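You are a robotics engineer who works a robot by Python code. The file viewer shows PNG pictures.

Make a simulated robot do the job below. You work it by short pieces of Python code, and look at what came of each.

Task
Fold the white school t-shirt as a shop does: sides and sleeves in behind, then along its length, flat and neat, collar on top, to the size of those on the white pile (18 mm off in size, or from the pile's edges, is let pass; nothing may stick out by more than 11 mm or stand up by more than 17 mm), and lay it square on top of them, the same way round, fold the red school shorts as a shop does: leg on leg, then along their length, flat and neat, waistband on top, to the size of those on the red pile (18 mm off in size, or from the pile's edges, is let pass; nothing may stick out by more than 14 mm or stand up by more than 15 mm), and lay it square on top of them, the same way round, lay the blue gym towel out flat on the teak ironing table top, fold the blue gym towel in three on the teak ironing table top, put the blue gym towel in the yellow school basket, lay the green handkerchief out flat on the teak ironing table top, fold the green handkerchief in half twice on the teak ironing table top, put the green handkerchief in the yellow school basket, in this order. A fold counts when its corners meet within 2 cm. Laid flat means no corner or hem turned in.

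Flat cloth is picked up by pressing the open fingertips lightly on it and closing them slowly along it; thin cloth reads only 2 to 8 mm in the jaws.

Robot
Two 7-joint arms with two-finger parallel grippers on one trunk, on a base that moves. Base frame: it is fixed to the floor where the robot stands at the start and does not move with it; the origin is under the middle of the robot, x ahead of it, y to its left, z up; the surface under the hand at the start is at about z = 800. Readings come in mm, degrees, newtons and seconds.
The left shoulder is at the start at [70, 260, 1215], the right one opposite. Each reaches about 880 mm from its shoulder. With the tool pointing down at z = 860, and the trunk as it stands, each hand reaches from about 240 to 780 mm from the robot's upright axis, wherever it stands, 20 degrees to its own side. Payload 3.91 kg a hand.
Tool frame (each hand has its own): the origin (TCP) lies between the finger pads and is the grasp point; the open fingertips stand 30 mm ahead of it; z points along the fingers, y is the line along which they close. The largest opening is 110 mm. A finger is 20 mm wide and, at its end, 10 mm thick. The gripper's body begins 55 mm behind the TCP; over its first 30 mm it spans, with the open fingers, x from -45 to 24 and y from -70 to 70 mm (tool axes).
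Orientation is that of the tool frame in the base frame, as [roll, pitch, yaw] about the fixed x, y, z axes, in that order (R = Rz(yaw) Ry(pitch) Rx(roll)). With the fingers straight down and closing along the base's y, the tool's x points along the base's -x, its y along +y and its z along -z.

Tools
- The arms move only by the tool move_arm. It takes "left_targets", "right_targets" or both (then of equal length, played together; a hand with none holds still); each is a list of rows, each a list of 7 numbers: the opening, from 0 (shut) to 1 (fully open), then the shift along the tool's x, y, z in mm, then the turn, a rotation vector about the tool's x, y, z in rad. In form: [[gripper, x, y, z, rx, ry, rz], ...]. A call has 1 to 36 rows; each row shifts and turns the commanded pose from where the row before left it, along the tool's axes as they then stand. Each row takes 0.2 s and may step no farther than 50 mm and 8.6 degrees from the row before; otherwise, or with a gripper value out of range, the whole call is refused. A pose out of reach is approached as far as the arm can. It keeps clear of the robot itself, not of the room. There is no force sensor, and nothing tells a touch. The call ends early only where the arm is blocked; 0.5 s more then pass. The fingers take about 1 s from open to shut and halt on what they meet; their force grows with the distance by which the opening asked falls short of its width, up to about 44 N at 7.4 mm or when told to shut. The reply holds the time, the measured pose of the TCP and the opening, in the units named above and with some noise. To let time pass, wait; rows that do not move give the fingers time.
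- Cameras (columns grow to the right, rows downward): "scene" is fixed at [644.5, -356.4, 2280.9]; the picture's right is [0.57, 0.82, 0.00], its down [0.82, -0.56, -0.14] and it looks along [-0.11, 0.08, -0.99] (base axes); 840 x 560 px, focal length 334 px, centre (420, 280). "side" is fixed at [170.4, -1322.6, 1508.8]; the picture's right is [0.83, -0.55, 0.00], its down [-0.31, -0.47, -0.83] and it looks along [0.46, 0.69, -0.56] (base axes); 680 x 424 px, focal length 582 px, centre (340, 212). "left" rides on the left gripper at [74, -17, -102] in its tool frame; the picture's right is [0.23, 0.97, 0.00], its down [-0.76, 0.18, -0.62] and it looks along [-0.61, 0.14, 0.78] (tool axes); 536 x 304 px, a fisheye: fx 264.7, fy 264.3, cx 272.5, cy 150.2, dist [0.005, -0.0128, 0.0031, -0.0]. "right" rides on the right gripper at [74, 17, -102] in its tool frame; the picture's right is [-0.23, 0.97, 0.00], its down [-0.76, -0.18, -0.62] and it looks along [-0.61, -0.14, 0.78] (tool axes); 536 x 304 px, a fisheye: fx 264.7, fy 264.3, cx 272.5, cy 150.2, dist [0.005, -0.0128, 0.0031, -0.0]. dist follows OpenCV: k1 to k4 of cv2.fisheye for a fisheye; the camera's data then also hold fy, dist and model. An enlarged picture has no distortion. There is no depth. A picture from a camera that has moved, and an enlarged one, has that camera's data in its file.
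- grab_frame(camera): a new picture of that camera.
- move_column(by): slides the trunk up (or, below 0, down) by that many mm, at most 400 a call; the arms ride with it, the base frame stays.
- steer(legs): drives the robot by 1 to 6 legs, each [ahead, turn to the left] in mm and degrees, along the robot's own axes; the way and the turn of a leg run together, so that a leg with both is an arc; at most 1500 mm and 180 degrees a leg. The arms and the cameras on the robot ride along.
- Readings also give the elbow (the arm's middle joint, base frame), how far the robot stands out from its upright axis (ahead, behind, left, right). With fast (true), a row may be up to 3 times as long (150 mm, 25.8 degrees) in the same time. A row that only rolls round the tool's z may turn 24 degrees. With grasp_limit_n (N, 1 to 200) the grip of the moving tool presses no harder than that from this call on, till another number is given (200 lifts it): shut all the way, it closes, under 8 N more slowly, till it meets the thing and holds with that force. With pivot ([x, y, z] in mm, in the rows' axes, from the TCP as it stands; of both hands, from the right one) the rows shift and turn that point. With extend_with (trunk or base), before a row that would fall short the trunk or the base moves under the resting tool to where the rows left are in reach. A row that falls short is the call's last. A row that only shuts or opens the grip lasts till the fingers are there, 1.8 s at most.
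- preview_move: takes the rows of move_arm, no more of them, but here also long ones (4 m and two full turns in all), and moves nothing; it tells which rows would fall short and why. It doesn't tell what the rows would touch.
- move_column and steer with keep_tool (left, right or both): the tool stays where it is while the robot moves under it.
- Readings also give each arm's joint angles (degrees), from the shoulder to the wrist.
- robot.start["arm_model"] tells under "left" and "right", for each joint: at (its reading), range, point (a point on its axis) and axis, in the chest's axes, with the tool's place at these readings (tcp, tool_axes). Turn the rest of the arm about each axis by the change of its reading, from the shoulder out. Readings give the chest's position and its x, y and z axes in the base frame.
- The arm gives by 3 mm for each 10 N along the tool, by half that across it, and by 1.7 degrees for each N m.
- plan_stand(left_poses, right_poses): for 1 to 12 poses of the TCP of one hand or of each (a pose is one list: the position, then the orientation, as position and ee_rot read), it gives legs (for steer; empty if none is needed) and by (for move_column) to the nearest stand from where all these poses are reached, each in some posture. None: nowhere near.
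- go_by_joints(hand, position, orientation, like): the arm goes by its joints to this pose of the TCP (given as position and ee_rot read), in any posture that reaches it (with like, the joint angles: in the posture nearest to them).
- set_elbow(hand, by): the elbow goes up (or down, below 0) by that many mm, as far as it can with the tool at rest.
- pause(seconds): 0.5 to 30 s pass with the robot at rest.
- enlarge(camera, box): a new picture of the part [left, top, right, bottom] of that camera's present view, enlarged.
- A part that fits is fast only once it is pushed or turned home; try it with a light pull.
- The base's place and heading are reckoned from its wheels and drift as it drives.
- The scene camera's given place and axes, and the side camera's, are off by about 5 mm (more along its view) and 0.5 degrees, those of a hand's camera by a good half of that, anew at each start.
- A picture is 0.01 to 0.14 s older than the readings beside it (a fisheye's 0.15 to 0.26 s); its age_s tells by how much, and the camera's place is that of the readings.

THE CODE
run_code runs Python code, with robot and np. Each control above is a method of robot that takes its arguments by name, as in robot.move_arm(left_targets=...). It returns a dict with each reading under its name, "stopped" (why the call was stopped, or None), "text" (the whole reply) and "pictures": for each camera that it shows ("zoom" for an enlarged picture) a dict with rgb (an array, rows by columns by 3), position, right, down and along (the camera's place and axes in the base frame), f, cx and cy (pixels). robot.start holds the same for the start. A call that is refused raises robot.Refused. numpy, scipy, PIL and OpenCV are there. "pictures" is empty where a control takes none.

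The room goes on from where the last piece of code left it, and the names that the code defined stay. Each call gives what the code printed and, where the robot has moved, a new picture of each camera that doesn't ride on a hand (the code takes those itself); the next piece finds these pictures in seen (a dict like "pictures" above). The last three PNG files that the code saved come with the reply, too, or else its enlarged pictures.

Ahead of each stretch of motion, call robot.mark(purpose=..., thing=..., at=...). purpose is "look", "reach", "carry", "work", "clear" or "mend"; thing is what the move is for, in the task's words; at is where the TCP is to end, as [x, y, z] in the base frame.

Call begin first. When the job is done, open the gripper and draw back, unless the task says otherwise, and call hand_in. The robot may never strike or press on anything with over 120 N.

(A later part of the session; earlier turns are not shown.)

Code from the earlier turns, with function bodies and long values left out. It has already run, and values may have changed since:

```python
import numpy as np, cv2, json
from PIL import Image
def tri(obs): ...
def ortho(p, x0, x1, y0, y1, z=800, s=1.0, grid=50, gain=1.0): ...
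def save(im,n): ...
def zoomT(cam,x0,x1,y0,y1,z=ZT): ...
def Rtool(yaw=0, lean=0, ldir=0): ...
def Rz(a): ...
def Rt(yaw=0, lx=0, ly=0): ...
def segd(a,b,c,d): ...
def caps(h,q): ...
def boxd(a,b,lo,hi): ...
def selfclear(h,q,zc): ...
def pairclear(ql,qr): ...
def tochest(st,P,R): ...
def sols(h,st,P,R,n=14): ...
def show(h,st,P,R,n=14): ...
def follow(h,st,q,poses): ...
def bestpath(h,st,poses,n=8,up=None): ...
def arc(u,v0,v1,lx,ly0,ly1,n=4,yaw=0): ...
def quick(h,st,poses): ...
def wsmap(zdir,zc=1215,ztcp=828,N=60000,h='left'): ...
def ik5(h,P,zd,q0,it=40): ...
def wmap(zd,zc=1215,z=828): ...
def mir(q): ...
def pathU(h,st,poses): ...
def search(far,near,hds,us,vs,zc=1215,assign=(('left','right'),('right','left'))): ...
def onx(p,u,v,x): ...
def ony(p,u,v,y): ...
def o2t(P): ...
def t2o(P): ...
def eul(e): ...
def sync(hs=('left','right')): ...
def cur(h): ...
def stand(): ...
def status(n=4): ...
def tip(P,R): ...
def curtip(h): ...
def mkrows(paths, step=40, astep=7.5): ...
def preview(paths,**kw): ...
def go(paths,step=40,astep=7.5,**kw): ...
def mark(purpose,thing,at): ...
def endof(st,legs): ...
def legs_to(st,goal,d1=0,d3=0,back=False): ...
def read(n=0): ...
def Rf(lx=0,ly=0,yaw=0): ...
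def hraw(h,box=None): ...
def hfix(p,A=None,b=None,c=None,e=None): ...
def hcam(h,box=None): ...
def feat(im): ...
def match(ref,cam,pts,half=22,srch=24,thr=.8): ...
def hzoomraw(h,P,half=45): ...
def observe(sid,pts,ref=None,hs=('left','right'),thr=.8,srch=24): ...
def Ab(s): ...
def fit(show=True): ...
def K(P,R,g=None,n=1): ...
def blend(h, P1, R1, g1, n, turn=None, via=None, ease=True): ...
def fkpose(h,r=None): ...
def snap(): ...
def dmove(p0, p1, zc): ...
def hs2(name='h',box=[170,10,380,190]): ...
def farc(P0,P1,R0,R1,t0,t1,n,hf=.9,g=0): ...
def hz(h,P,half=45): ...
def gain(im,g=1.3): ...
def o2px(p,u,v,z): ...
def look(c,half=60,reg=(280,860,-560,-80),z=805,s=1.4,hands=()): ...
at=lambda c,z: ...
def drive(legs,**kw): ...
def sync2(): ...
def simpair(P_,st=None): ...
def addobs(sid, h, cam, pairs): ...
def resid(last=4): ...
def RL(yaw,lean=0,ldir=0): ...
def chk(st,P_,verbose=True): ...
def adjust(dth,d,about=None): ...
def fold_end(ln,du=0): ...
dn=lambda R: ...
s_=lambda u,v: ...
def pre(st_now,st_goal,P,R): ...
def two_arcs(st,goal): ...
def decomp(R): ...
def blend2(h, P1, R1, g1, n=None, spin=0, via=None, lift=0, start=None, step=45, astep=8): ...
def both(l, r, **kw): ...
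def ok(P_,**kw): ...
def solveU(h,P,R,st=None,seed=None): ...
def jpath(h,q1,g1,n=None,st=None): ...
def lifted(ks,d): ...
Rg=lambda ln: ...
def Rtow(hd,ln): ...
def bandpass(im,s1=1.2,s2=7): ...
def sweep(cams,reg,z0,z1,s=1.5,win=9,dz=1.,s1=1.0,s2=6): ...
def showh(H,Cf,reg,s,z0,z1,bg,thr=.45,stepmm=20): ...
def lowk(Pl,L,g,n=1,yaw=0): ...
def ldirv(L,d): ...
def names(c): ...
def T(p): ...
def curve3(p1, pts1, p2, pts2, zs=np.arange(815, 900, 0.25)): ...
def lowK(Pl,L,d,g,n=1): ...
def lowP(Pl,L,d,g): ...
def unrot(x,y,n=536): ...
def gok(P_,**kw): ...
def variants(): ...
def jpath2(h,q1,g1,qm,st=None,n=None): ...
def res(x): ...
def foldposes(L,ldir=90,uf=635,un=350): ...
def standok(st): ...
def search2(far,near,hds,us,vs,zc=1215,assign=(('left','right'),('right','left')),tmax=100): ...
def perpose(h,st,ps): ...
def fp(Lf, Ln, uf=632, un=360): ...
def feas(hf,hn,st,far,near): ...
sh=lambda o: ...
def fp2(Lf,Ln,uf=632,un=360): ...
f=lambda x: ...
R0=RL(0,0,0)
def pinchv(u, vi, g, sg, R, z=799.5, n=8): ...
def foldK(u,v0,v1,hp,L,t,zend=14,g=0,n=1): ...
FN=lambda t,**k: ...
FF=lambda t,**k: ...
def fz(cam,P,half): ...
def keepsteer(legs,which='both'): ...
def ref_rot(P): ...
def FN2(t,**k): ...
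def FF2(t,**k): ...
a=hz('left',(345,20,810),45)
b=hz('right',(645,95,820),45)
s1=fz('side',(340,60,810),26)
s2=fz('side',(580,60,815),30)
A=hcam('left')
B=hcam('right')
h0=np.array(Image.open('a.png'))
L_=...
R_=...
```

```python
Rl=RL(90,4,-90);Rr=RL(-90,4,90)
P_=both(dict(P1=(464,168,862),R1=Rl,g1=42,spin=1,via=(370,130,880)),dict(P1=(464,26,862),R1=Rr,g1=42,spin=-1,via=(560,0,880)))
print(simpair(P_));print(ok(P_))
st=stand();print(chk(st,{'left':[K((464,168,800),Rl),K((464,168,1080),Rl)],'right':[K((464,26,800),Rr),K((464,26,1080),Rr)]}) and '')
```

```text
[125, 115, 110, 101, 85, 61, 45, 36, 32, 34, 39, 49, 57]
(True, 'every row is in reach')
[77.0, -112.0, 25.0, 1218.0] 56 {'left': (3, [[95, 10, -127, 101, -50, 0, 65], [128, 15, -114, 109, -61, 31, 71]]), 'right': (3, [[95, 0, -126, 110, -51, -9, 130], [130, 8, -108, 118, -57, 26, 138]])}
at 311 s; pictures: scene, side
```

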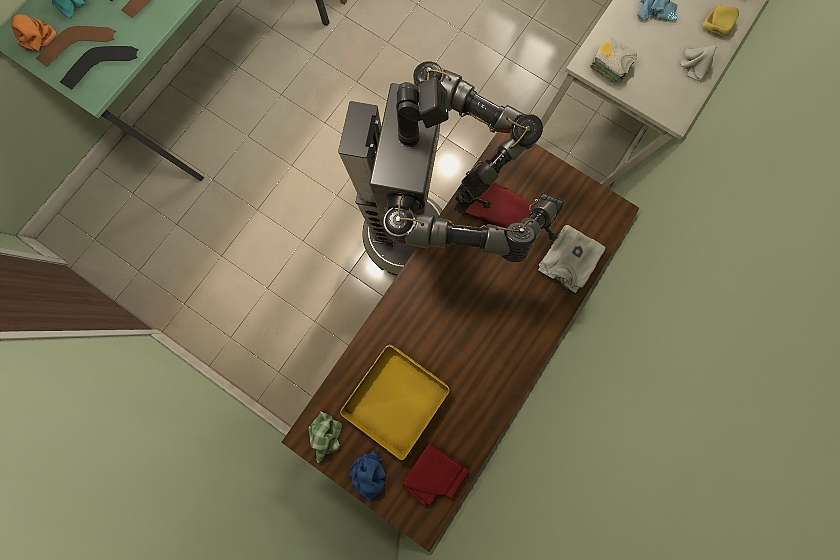

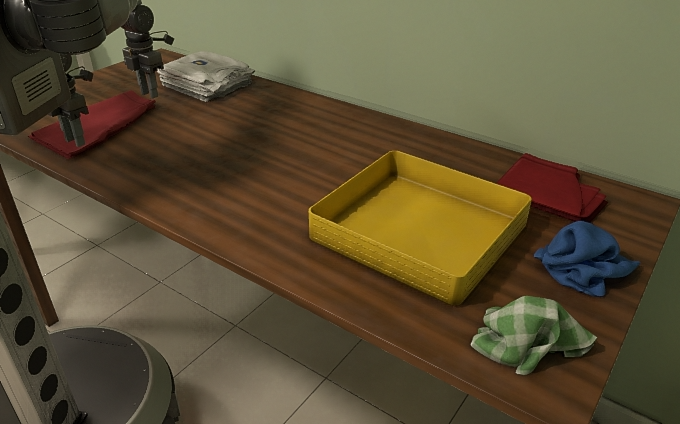

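```python
mark('reach','red school shorts',(464,168,892))
gok(P_);status()
A=hcam('left');B=hcam('right');p=zoomT('scene',290,700,-50,300)
save(np.hstack([ortho(q,300,690,-40,220,806,2,20,1.5) for q in(A,B,p)]),'a')
save(gain(fz('side',(480,120,820),70)['rgb'],1.5),'b')
```

```text
left tcp [463.2 168.3 892.5] err [-0.8 -1.7  0.6] rerr 0.3 gap 41.9 q [  94   15 -108  105  -69    0   64] elb [ 339.  374. 1230.]
right tcp [463.6  24.8 893.2] err [-0.4  0.9  1.3] rerr 0.2 gap 41.9 q [  95    6 -110  114  -68   -6  132] elb [ 595. -169. 1238.]
t 314.3 stand [  76.8 -111.4   24.5 1216.8]
at 314 s; pictures: scene, side, a.png, b.png
```

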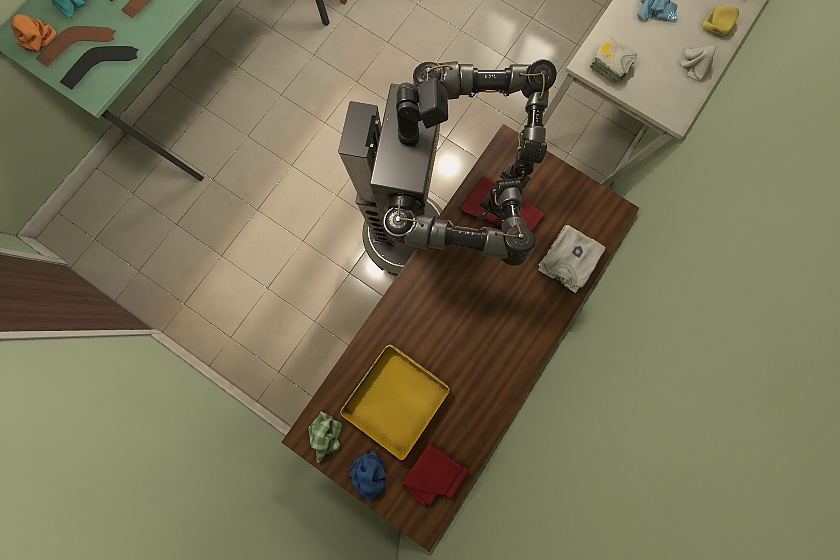

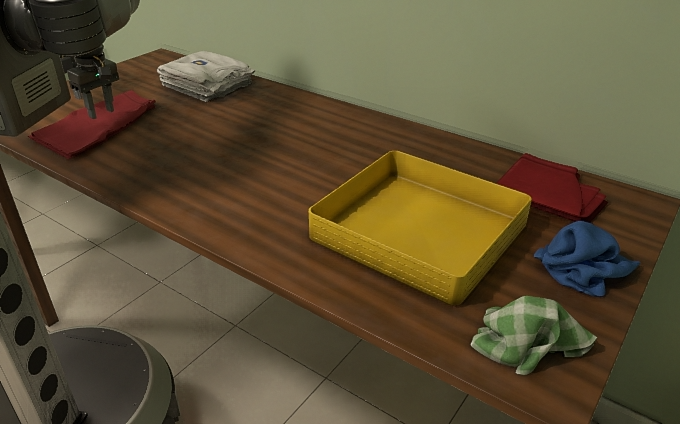

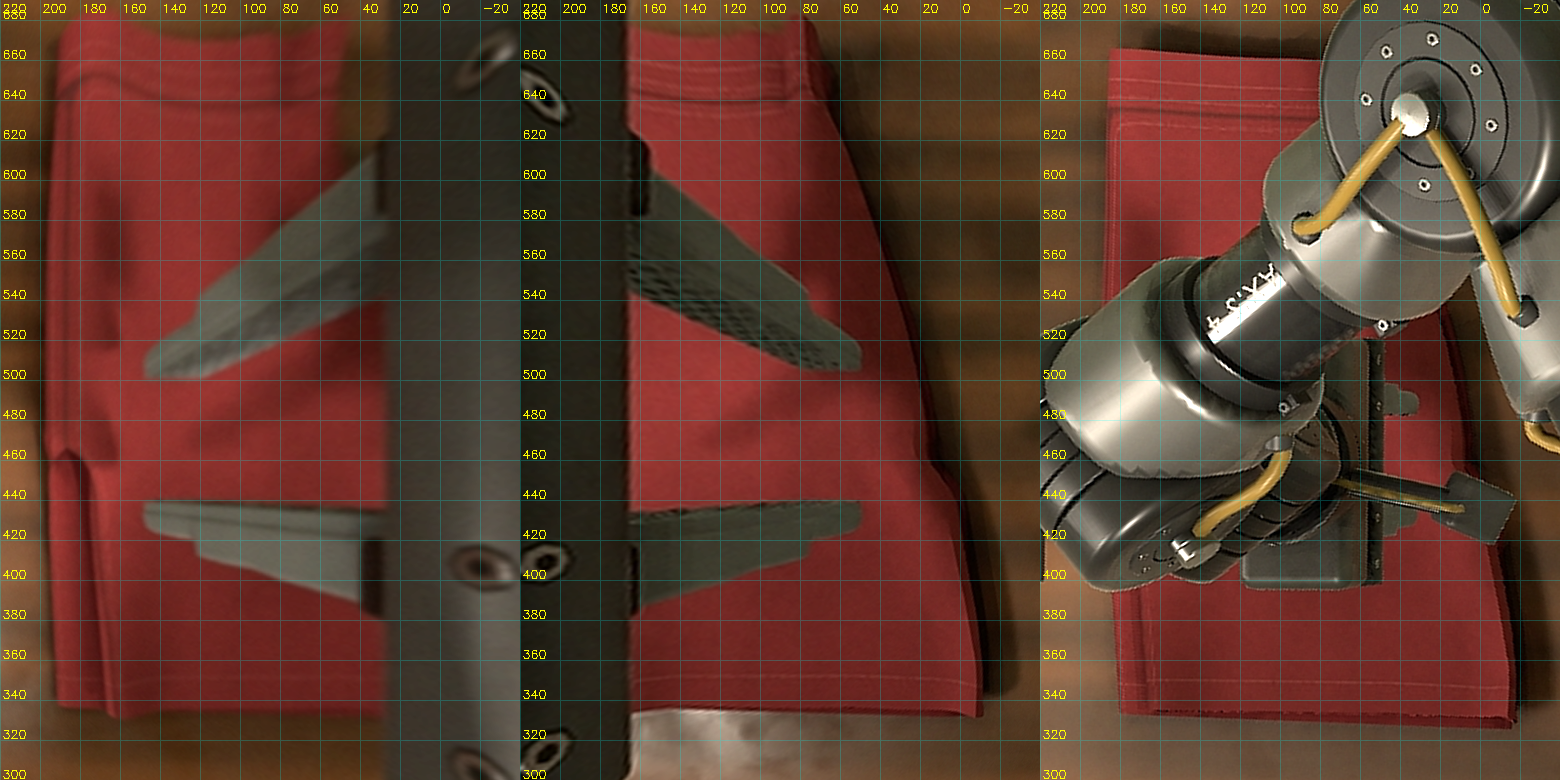

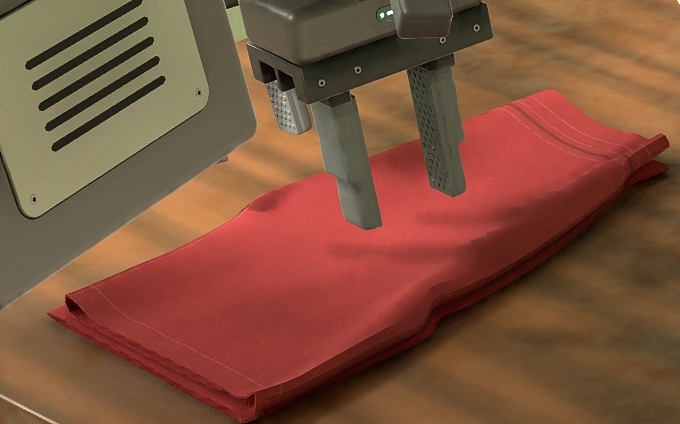

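```python
Rl=RL(88.5,3,-90);Rr=RL(-91.5,3,90)
mark('reach','red school shorts',(470,170,831))
def sym(P,R,g,z=800.5): return [K((P[0],P[1],830),R,g),K((P[0],P[1],810),R,g),K((P[0],P[1],z+2),R,g),K((P[0],P[1],z),R,g),K((P[0],P[1],z),R,6,9),K((P[0],P[1],z+1),R,0,2)]
P_={'left':sym((470.5,171),Rl,44),'right':sym((467,33),Rr,44)};print(min(simpair(P_)))
gok(P_);status();hs2('a',[170,10,380,190])
save(gain(fz('side',(480,120,820),70)['rgb'],1.5),'b')
```

```text
45
left tcp [470.4 171.1 834.7] err [-0.1 -1.4  3.2] rerr 0.1 gap 3.2 q [  88   13 -113   99  -64   -3   59] elb [ 348.  360. 1193.]
right tcp [466.2  32.6 834.2] err [-0.8  1.2  2.7] rerr 0.4 gap 8.1 q [  88    4 -113  107  -65  -10  127] elb [ 590. -160. 1192.]
t 323.3 stand [  74.8 -112.8   24.5 1213.9]
at 323 s; pictures: scene, side, a.png, b.png
```

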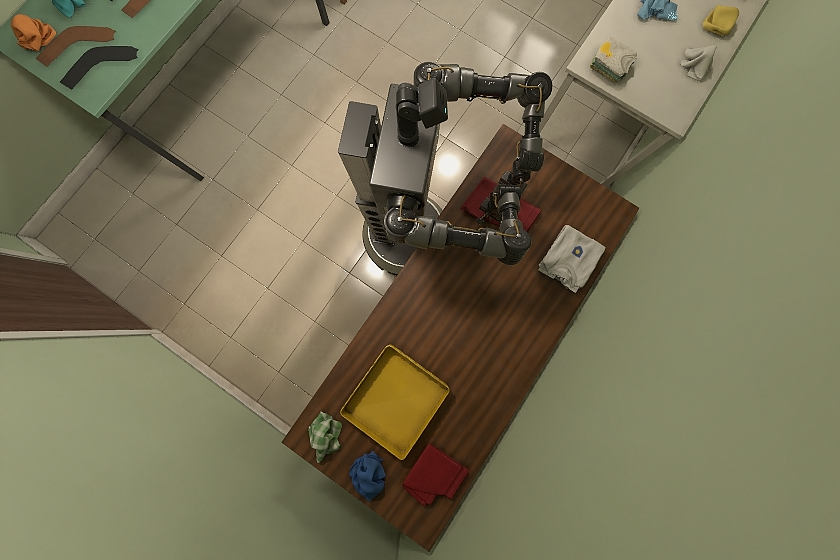

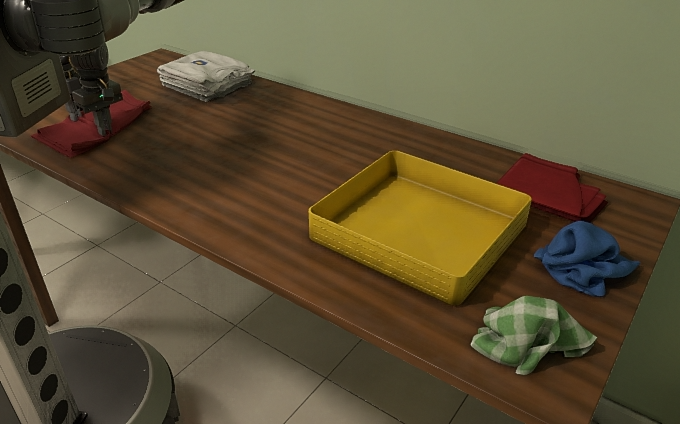

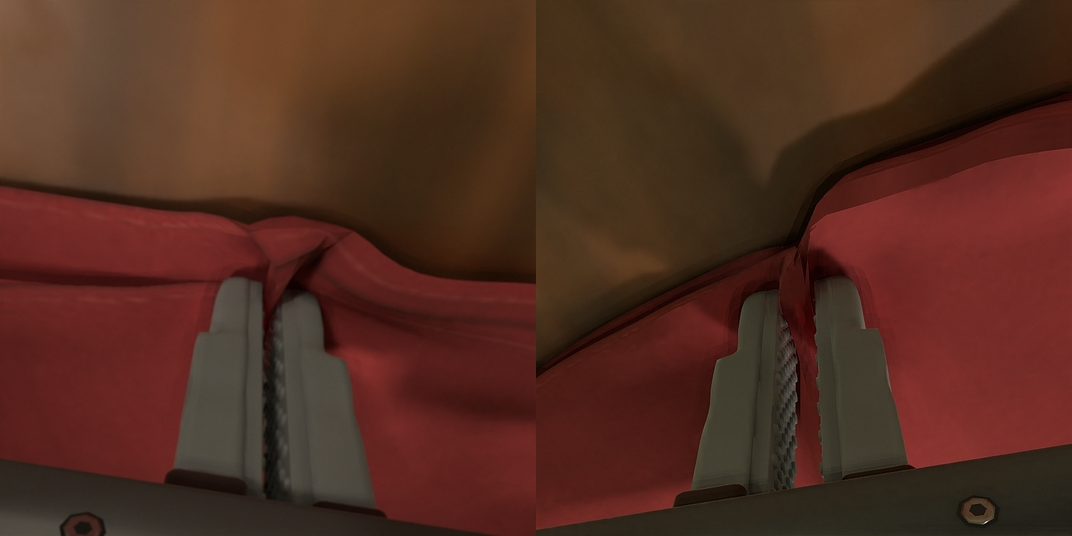

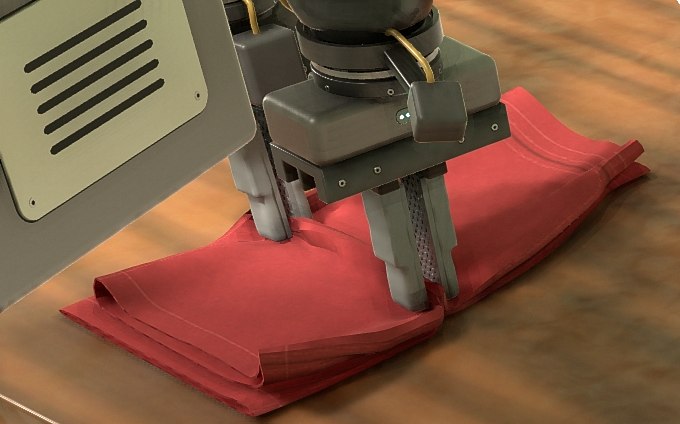

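```python
mark('carry','red school shorts',(470,170,862))
gok({'left':[K((470.5,171,812),Rl,0),K((470.5,171,822),Rl,0),K((470.5,171,832),Rl,0)],'right':[K((467,33,812),Rr,0),K((467,33,822),Rr,0),K((467,33,832),Rr,0)]});status();hs2('a',[150,0,400,200])
save(gain(np.array(Image.open('a.png')),1.5),'a')
save(gain(fz('side',(480,120,820),70)['rgb'],1.5),'b')
```

```text
left tcp [469.  172.2 862.6] err [-1.5 -0.3  0.6] rerr 0.4 gap 3.2 q [  91   14 -111  101  -67   -1   61] elb [ 345.  366. 1214.]
right tcp [467.3  32.  862.9] err [0.3 0.5 0.9] rerr 0.2 gap 7.1 q [  91    4 -111  110  -67   -8  130] elb [ 593. -162. 1212.]
t 324.3 stand [  76.5 -111.7   24.5 1215.8]
at 324 s; pictures: scene, side, a.png, b.png
```

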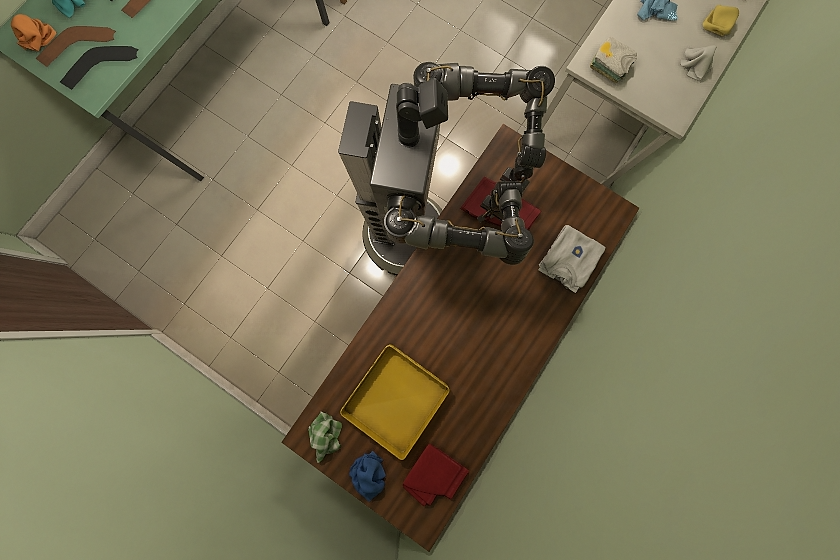

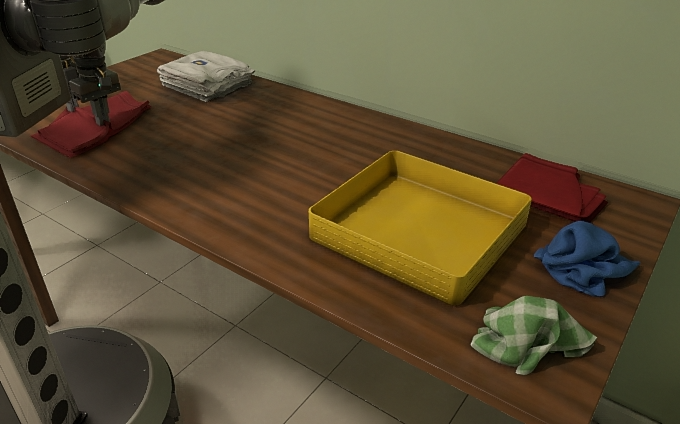

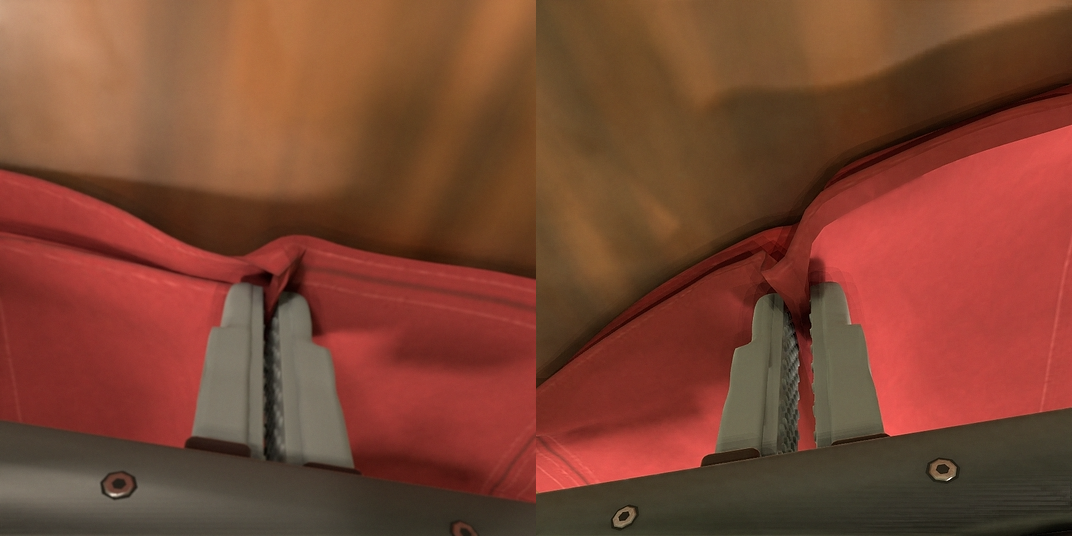

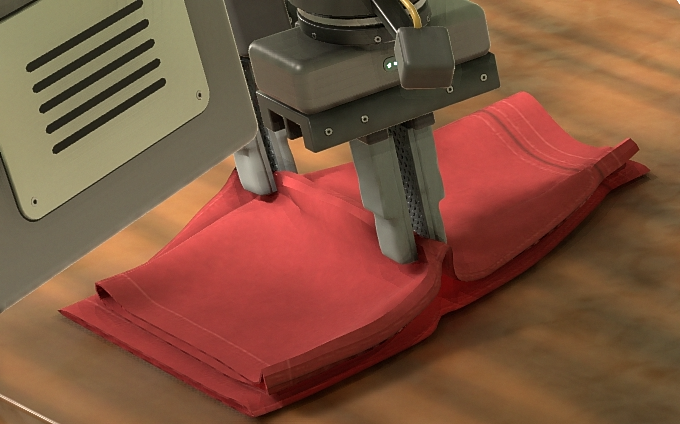

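```python
mark('mend','red school shorts',(467,25,855))
L_=[K((470.5,171,820),Rl,0),K((470.5,171,810),Rl,0),K((470.5,171,806),Rl,0)]+[K((470.5,171,806),Rl,0)]*7
R_=[K((467,37,822),Rr,0),K((467,42,812),Rr,0),K((467,44,807),Rr,0),K((467,44,807),Rr,12),K((467,44,807),Rr,24),K((467,44,807),Rr,36),K((467,44,807),Rr,46),K((467,44,818),Rr,46),K((467,36,830),Rr,46),K((467,24,832),RL(-91.5,6,90),46)]
gok({'left':L_,'right':R_});status()
B=hcam('right',[150,0,400,200]);save(np.hstack([gain(B['rgb'],1.5),cv2.resize(ortho(B,400,540,-30,110,803,4,10,1.6),(536,536))]),'a')
save(gain(fz('side',(480,120,820),70)['rgb'],1.5),'b')
```

```text
left tcp [469.2 172.6 837.6] err [-1.3  0.   1.6] rerr 0.3 gap 3.2 q [  88   13 -112   99  -65   -3   59] elb [ 349.  366. 1193.]
right tcp [466.9  21.6 862.9] err [-0.1  0.8  1.1] rerr 0.1 gap 46.0 q [  91    8 -111  113  -65  -12  130] elb [ 599. -180. 1211.]
t 327.0 stand [  75.4 -112.6   24.5 1217.6]
at 327 s; pictures: scene, side, a.png, b.png
```

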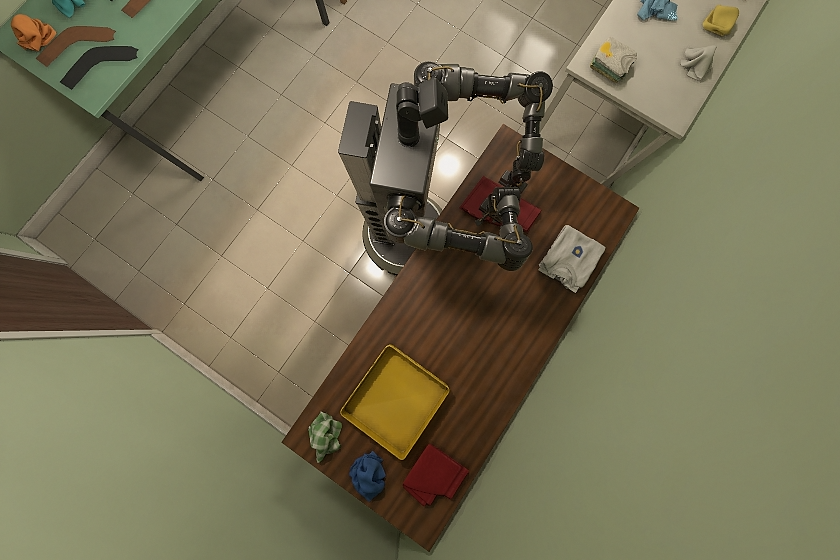

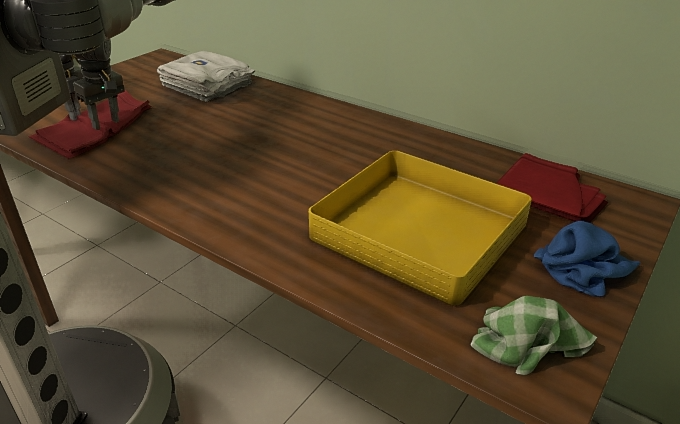

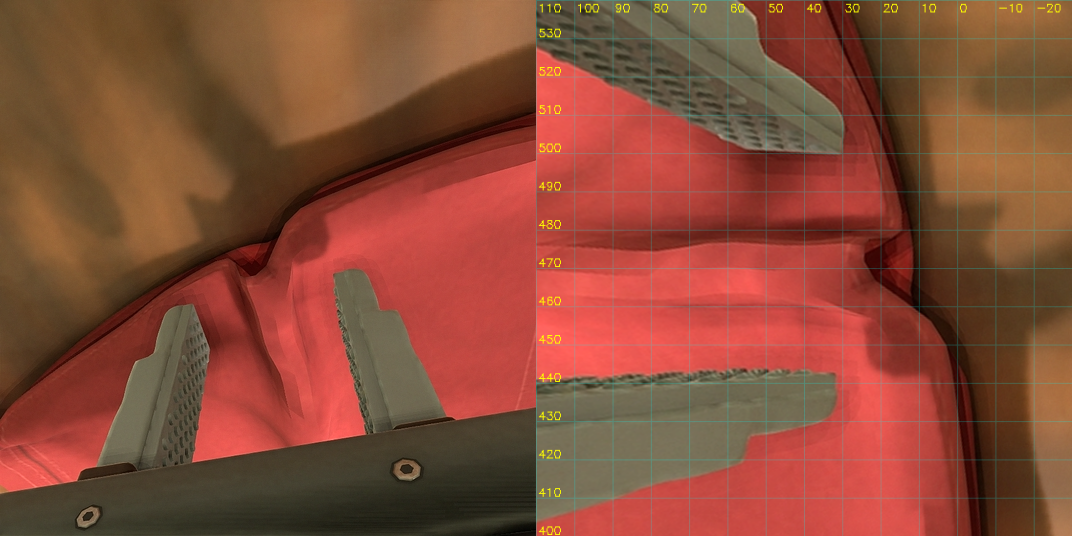

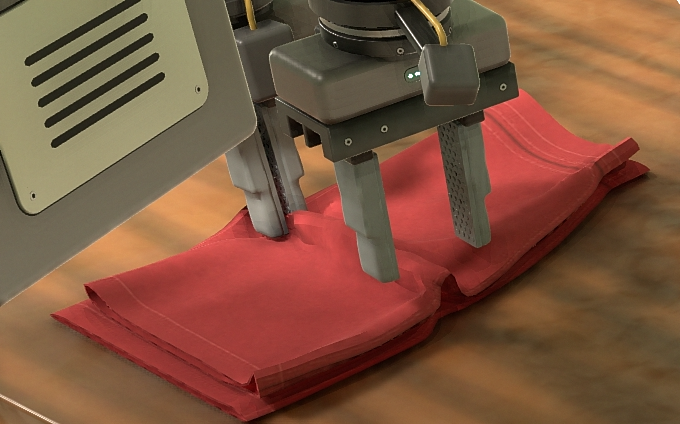

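```python
Rq=RL(-74,8,106);nrm=np.array([np.cos(np.radians(106)),np.sin(np.radians(106)),0]);C=np.array([464,13,0.])
mark('mend','red school shorts',(464,10,831))
R_=[K((468,8,830),RL(-83,7,98),43),K(C-nrm*13+[0,0,822],Rq,41),K(C-nrm*13+[0,0,807],Rq,41),K(C-nrm*6+[0,0,805.5],Rq,41),K(C+[0,0,805],Rq,41),K(C+[0,0,800],Rq,41,2)]
gok({'right':R_});status();b0=hcam('right',[170,10,380,190])
gok({'right':[K(C+[0,0,800],Rq,6,9),K(C+[0,0,801],Rq,0,2)]});status()
save(gain(np.hstack([b0['rgb'],hcam('right',[170,10,380,190])['rgb']]),1.5),'a')
save(gain(fz('side',(470,60,815),45)['rgb'],1.5),'b')
```

```text
left tcp [469.2 172.7 837.7] err [-1.3  0.1  1.7] rerr 0.3 gap 3.2 q [  89   14 -112   99  -66   -3   59] elb [ 349.  364. 1192.]
right tcp [464.6  10.1 832.2] err [-0.6  1.1  2.5] rerr 0.1 gap 40.2 q [  88   10 -114  113  -60  -14  108] elb [ 606. -198. 1185.]
t 329.3 stand [  75.7 -112.7   24.5 1213.8]
left tcp [469.1 172.6 837.7] err [-1.4  0.1  1.7] rerr 0.3 gap 3.2 q [  89   14 -112   99  -66   -3   59] elb [ 349.  364. 1192.]
right tcp [464.7  10.1 832.1] err [-0.4  1.1  1.4] rerr 0.4 gap 3.6 q [  88   10 -114  113  -60  -14  108] elb [ 608. -198. 1187.]
t 333.7 stand [  75.6 -112.7   24.5 1213.7]
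at 334 s; pictures: scene, side, a.png, b.png
```

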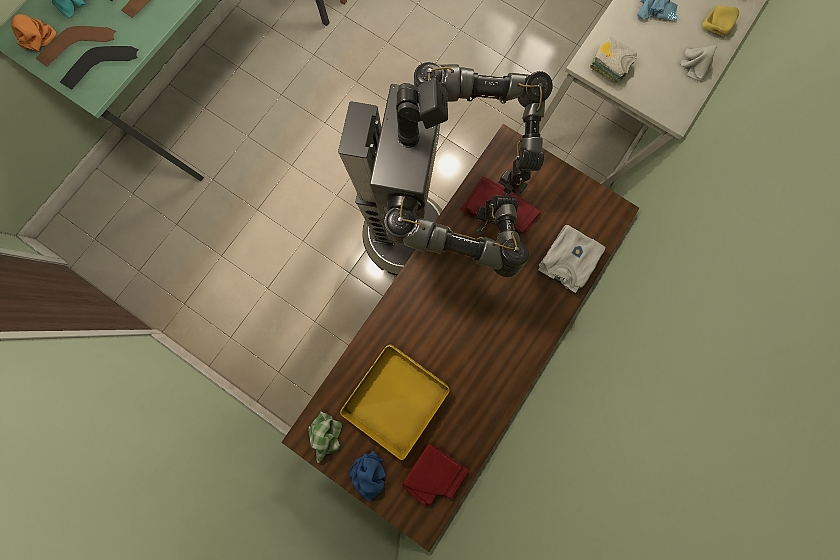

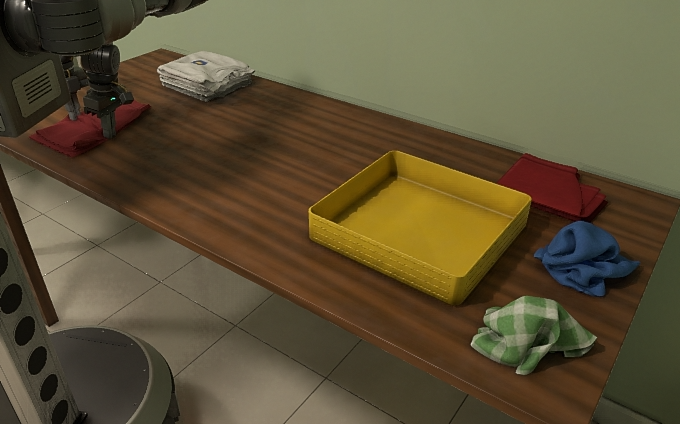

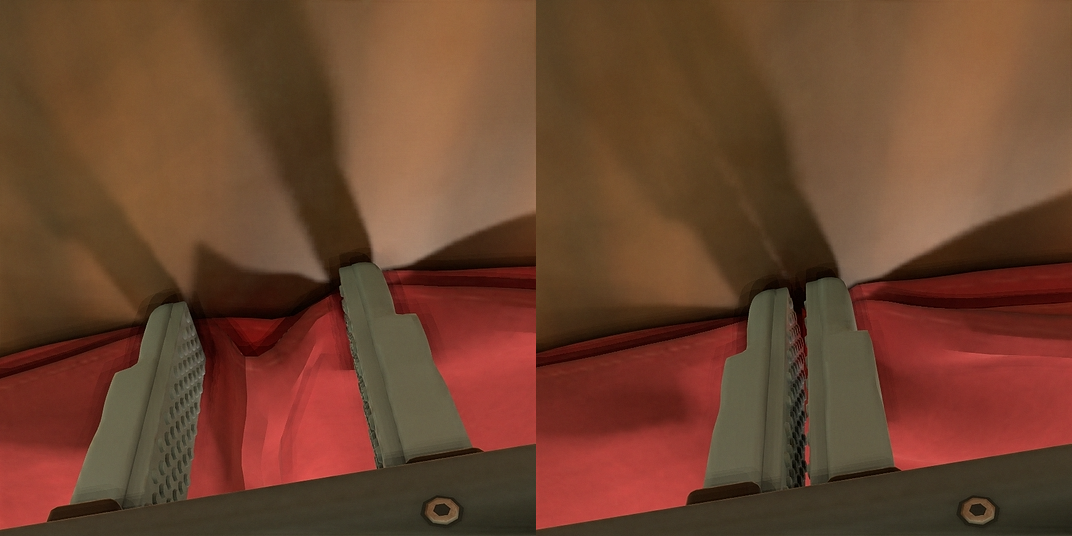

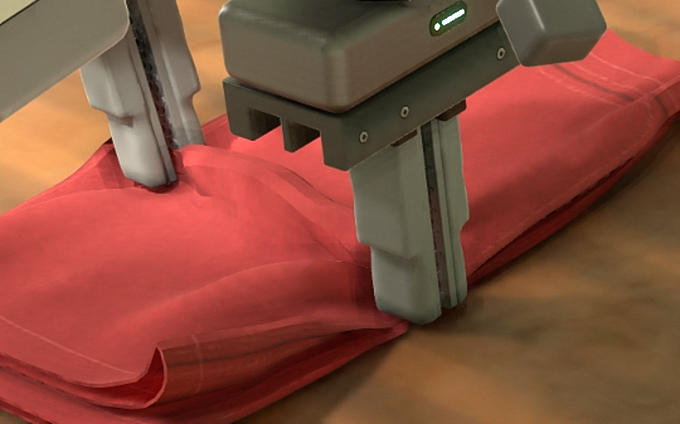

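```python
mark('carry','red school shorts',(466,18,866))
gok({'left':[K((470.5,171,z),Rl,0) for z in(815,826,836)],'right':[K((464.5,14,812),RL(-78,7,102),0),K((465,15,824),RL(-83,6,97),0),K((466,16,836),RL(-88,5,92),0)]});status();hs2('a',[150,0,400,200])
save(gain(np.array(Image.open('a.png')),1.5),'a')
save(gain(fz('side',(480,120,820),70)['rgb'],1.5),'b')
```

```text
left tcp [469.8 171.8 867.1] err [-0.7 -0.8  1.1] rerr 0.3 gap 3.2 q [  92   14 -110  102  -68   -1   61] elb [ 345.  371. 1213.]
right tcp [466.9  13.3 866.9] err [ 0.8 -0.1  1. ] rerr 0.2 gap 3.6 q [  92    8 -111  115  -66  -10  127] elb [ 603. -182. 1215.]
t 334.9 stand [  76.  -112.5   24.5 1213.7]
at 335 s; pictures: scene, side, a.png, b.png
```

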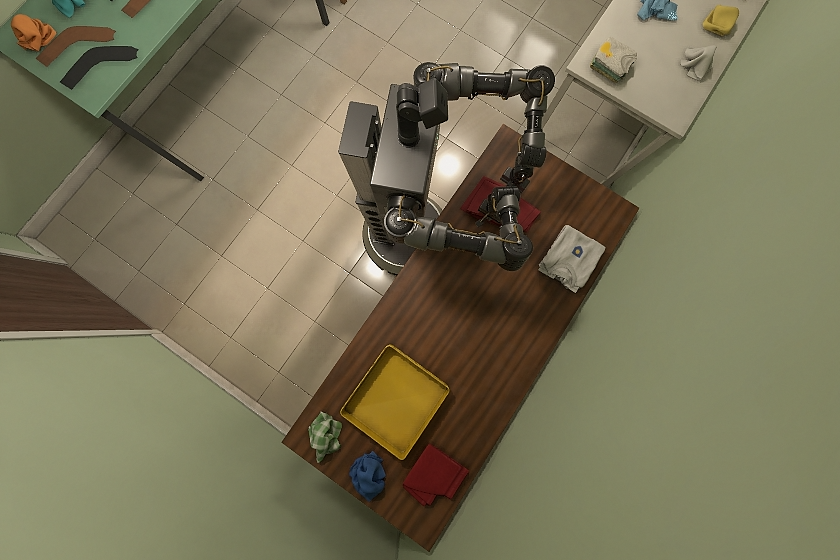

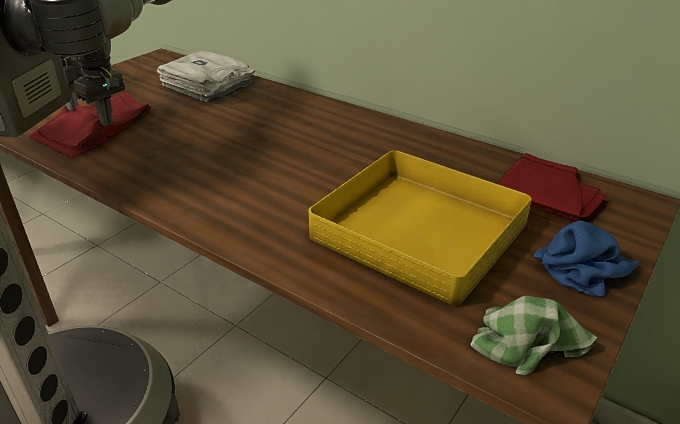

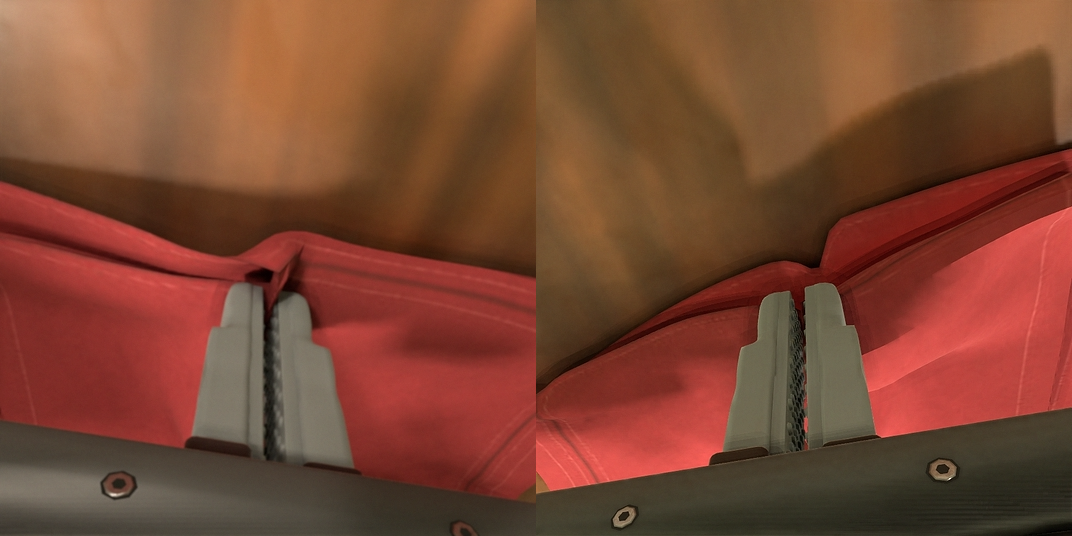

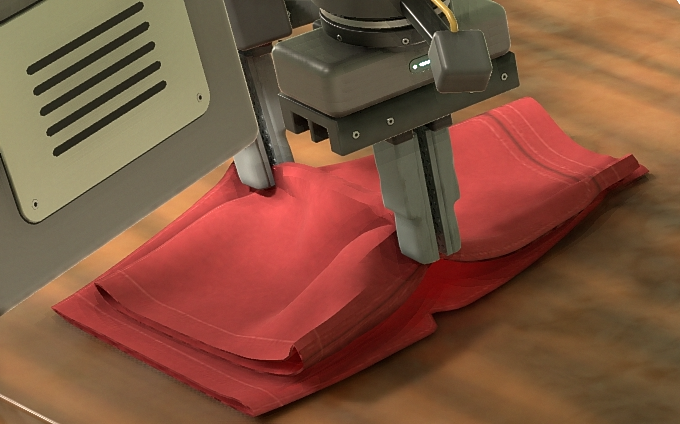

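```python
mark('mend','red school shorts',(466,10,862))
Rs=RL(-88,4,92)
L_=[K((470.5,178,836),Rl,0),K((470.5,186,830),Rl,0),K((470.5,191,820),Rl,0),K((470.5,192,810),Rl,0)]+[K((470.5,192,808),Rl,0)]*7
R_=[K((466,24,836),Rs,0),K((466,33,830),Rs,0),K((466,39,820),Rs,0),K((466,41,810),Rs,0),K((466,41,808),Rs,10),K((466,41,808),Rs,22),K((466,41,808),Rs,34),K((466,41,809),Rs,42),K((466,38,822),Rs,42),K((466,24,834),RL(-82,4,98),42),K((465,12,834),RL(-76,4,104),42)]
gok({'left':L_,'right':R_});status()
B=hcam('right',[150,0,400,200]);save(np.hstack([gain(B['rgb'],1.5),cv2.resize(ortho(B,400,540,-40,100,802,4,10,1.6),(536,536))]),'a')
save(gain(fz('side',(480,120,820),70)['rgb'],1.5),'b')
```

```text
left tcp [468.1 193.5 837.9] err [-2.4 -0.1 -0.1] rerr 0.3 gap 3.2 q [  89   16 -113   99  -65   -2   56] elb [ 339.  381. 1199.]
right tcp [465.2  10.2 865.3] err [-0.3  0.2  1.4] rerr 0.3 gap 42.5 q [  92    7 -113  114  -65   -9  115] elb [ 601. -182. 1220.]
t 342.4 stand [  75.9 -112.    24.5 1215.8]
at 342 s; pictures: scene, side, a.png, b.png
```

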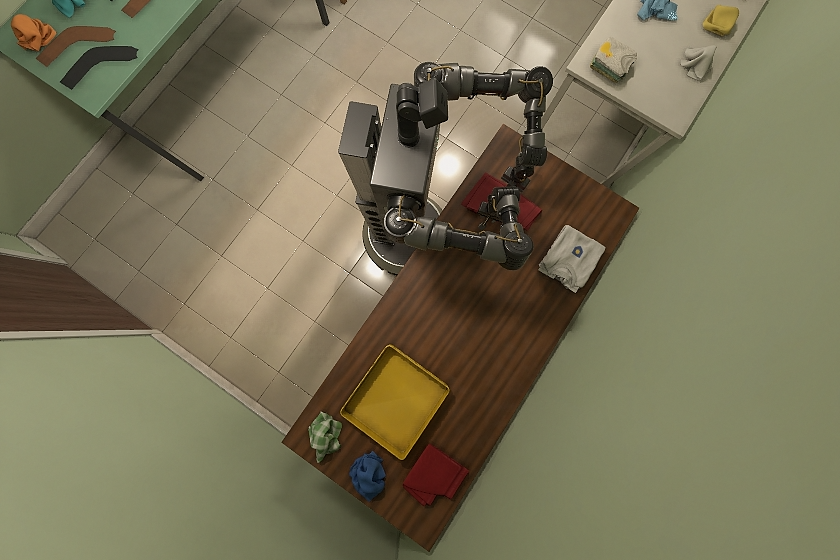

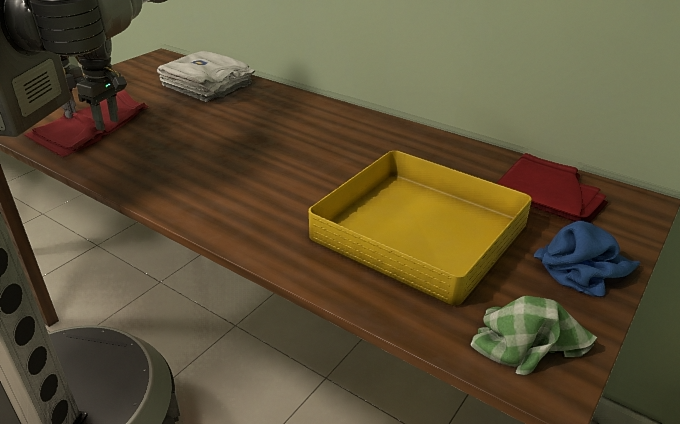

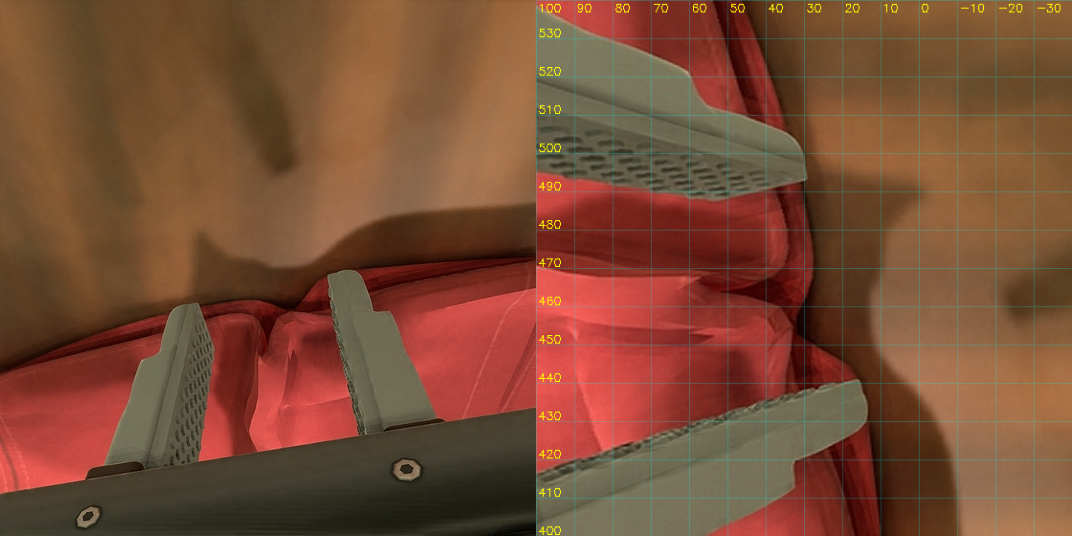

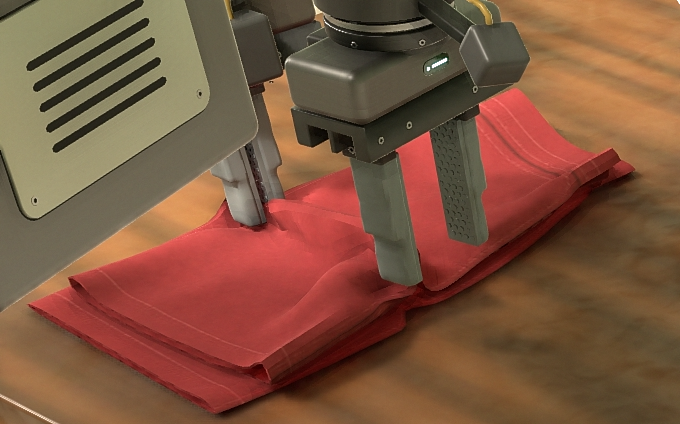

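```python
import inspect
status()
```

```text
left tcp [468.1 193.5 837.9] err [-2.4 -0.1 -0.1] rerr 0.3 gap 3.2 q [  89   16 -113   99  -65   -2   56] elb [ 339.  381. 1199.]
right tcp [465.2  10.2 865.3] err [-0.3  0.2  1.4] rerr 0.3 gap 42.5 q [  92    7 -113  114  -65   -9  115] elb [ 601. -182. 1220.]
t 342.4 stand [  75.9 -112.    24.5 1215.8]
at 342 s; pictures: none, as the robot has not moved
```

```python
look((490,110,805),45,(290,700,-40,280),805,2.4)
s={h:hcam(h) for h in ('left','right')}
save(np.hstack([gain(s['left']['rgb'],1.2),gain(s['right']['rgb'],1.2)]),'a')
```

```text
at 342 s; pictures: b.png, c.png, a.png
```

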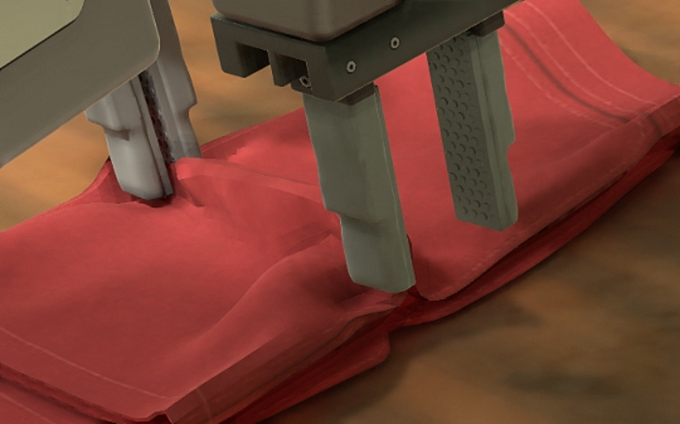

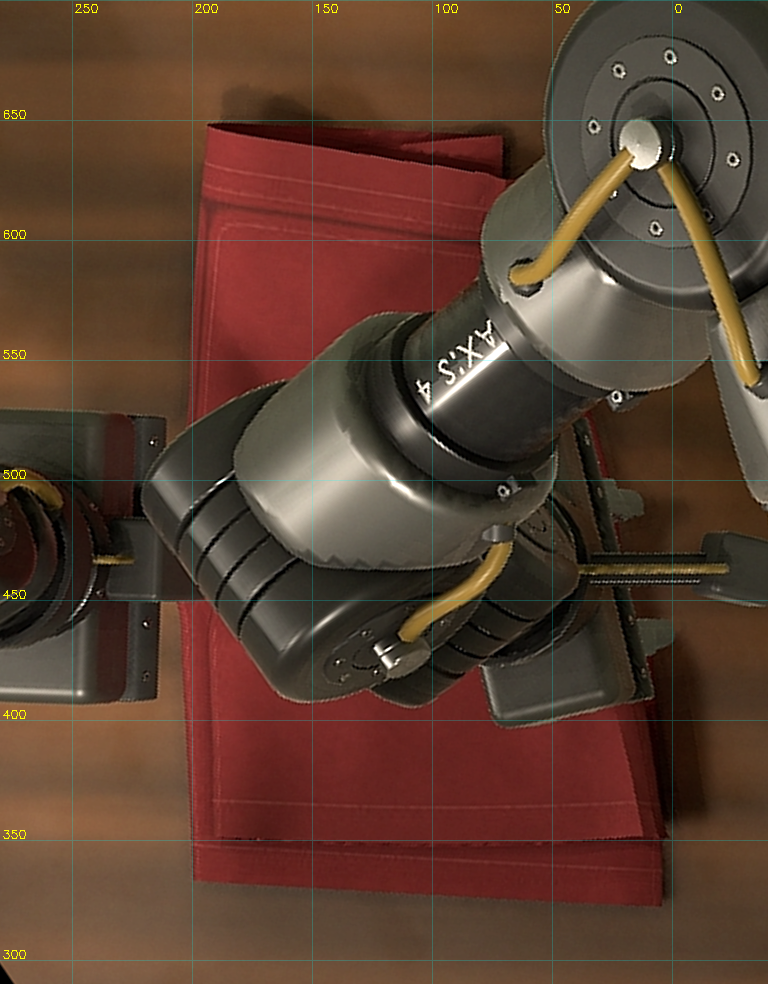

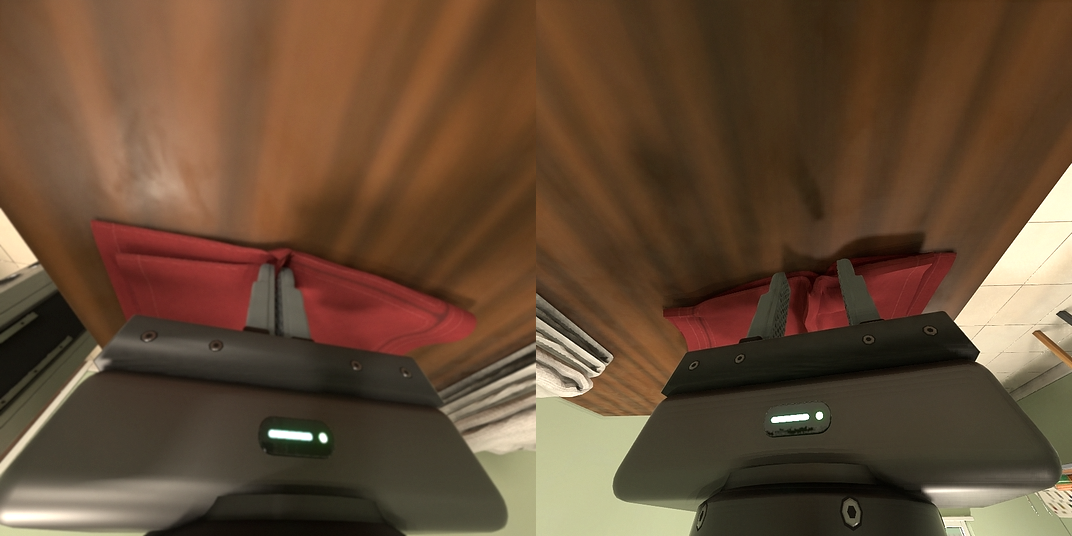

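```python
pl=hcam('left',[95,90,235,170]); 
print(pl['rgb'].shape)
pl=hcam('left',[200,95,350,180]); pr=hcam('right',[200,95,350,180])
save(np.vstack([gain(pl['rgb'],1.4),gain(pr['rgb'],1.4)]),'a')
p=fz('side',(460,30,805),22);save(gain(p['rgb'],1.5),'b')
```

```text
(536, 536, 3)
at 342 s; pictures: a.png, b.png
```

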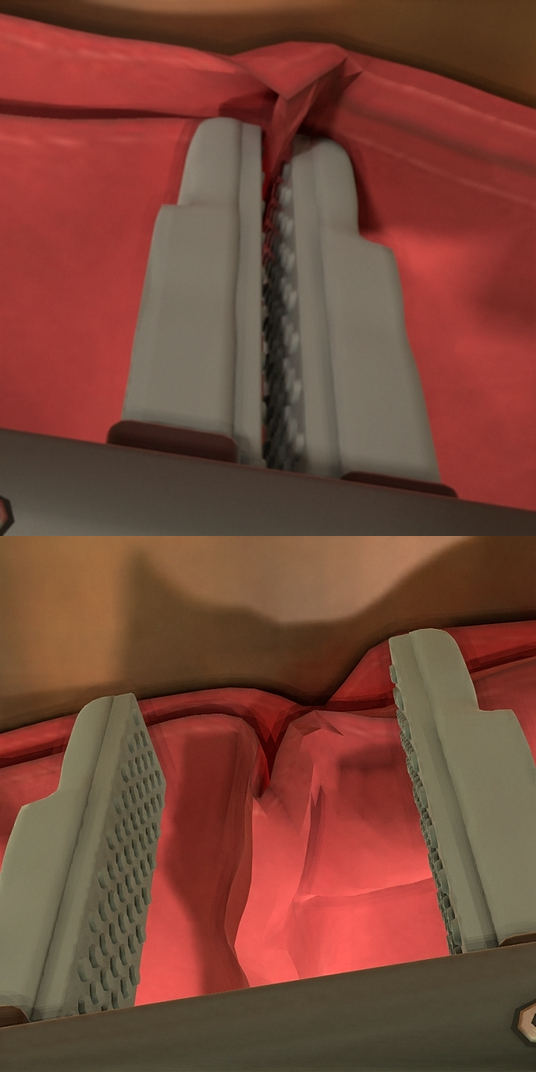

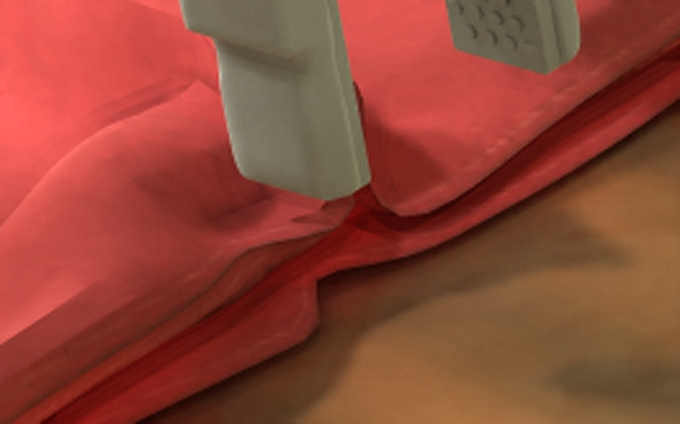

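```python
for a,b in [((318,325),(368,114)),((318,278),(328,166)),((405,215),(262,215)),((420,250),(230,150))]:
    X,e=tri([(p,*a),(pr,*b)]);print(np.round(X,1),np.round(e,1))
pw=hcam('right',[170,80,380,200])
save(np.hstack([ortho(pw,390,550,-10,90,802,5,10,1.5),ortho(p,390,550,-10,90,802,5,10,1.6)]),'a')
ps=zoomT('scene',400,540,-20,80);save(ortho(ps,390,550,-10,90,802,5,10,1.5),'c')
```

```text
[444.2  22.1 794.2] [0.7 0.7]
[452.3  33.2 796.7] [1.2 1.2]
[469.5  38.  802.3] [5.7 5.7]
[473.   32.5 793.4] [0. 0.]
at 342 s; pictures: a.png, c.png
```

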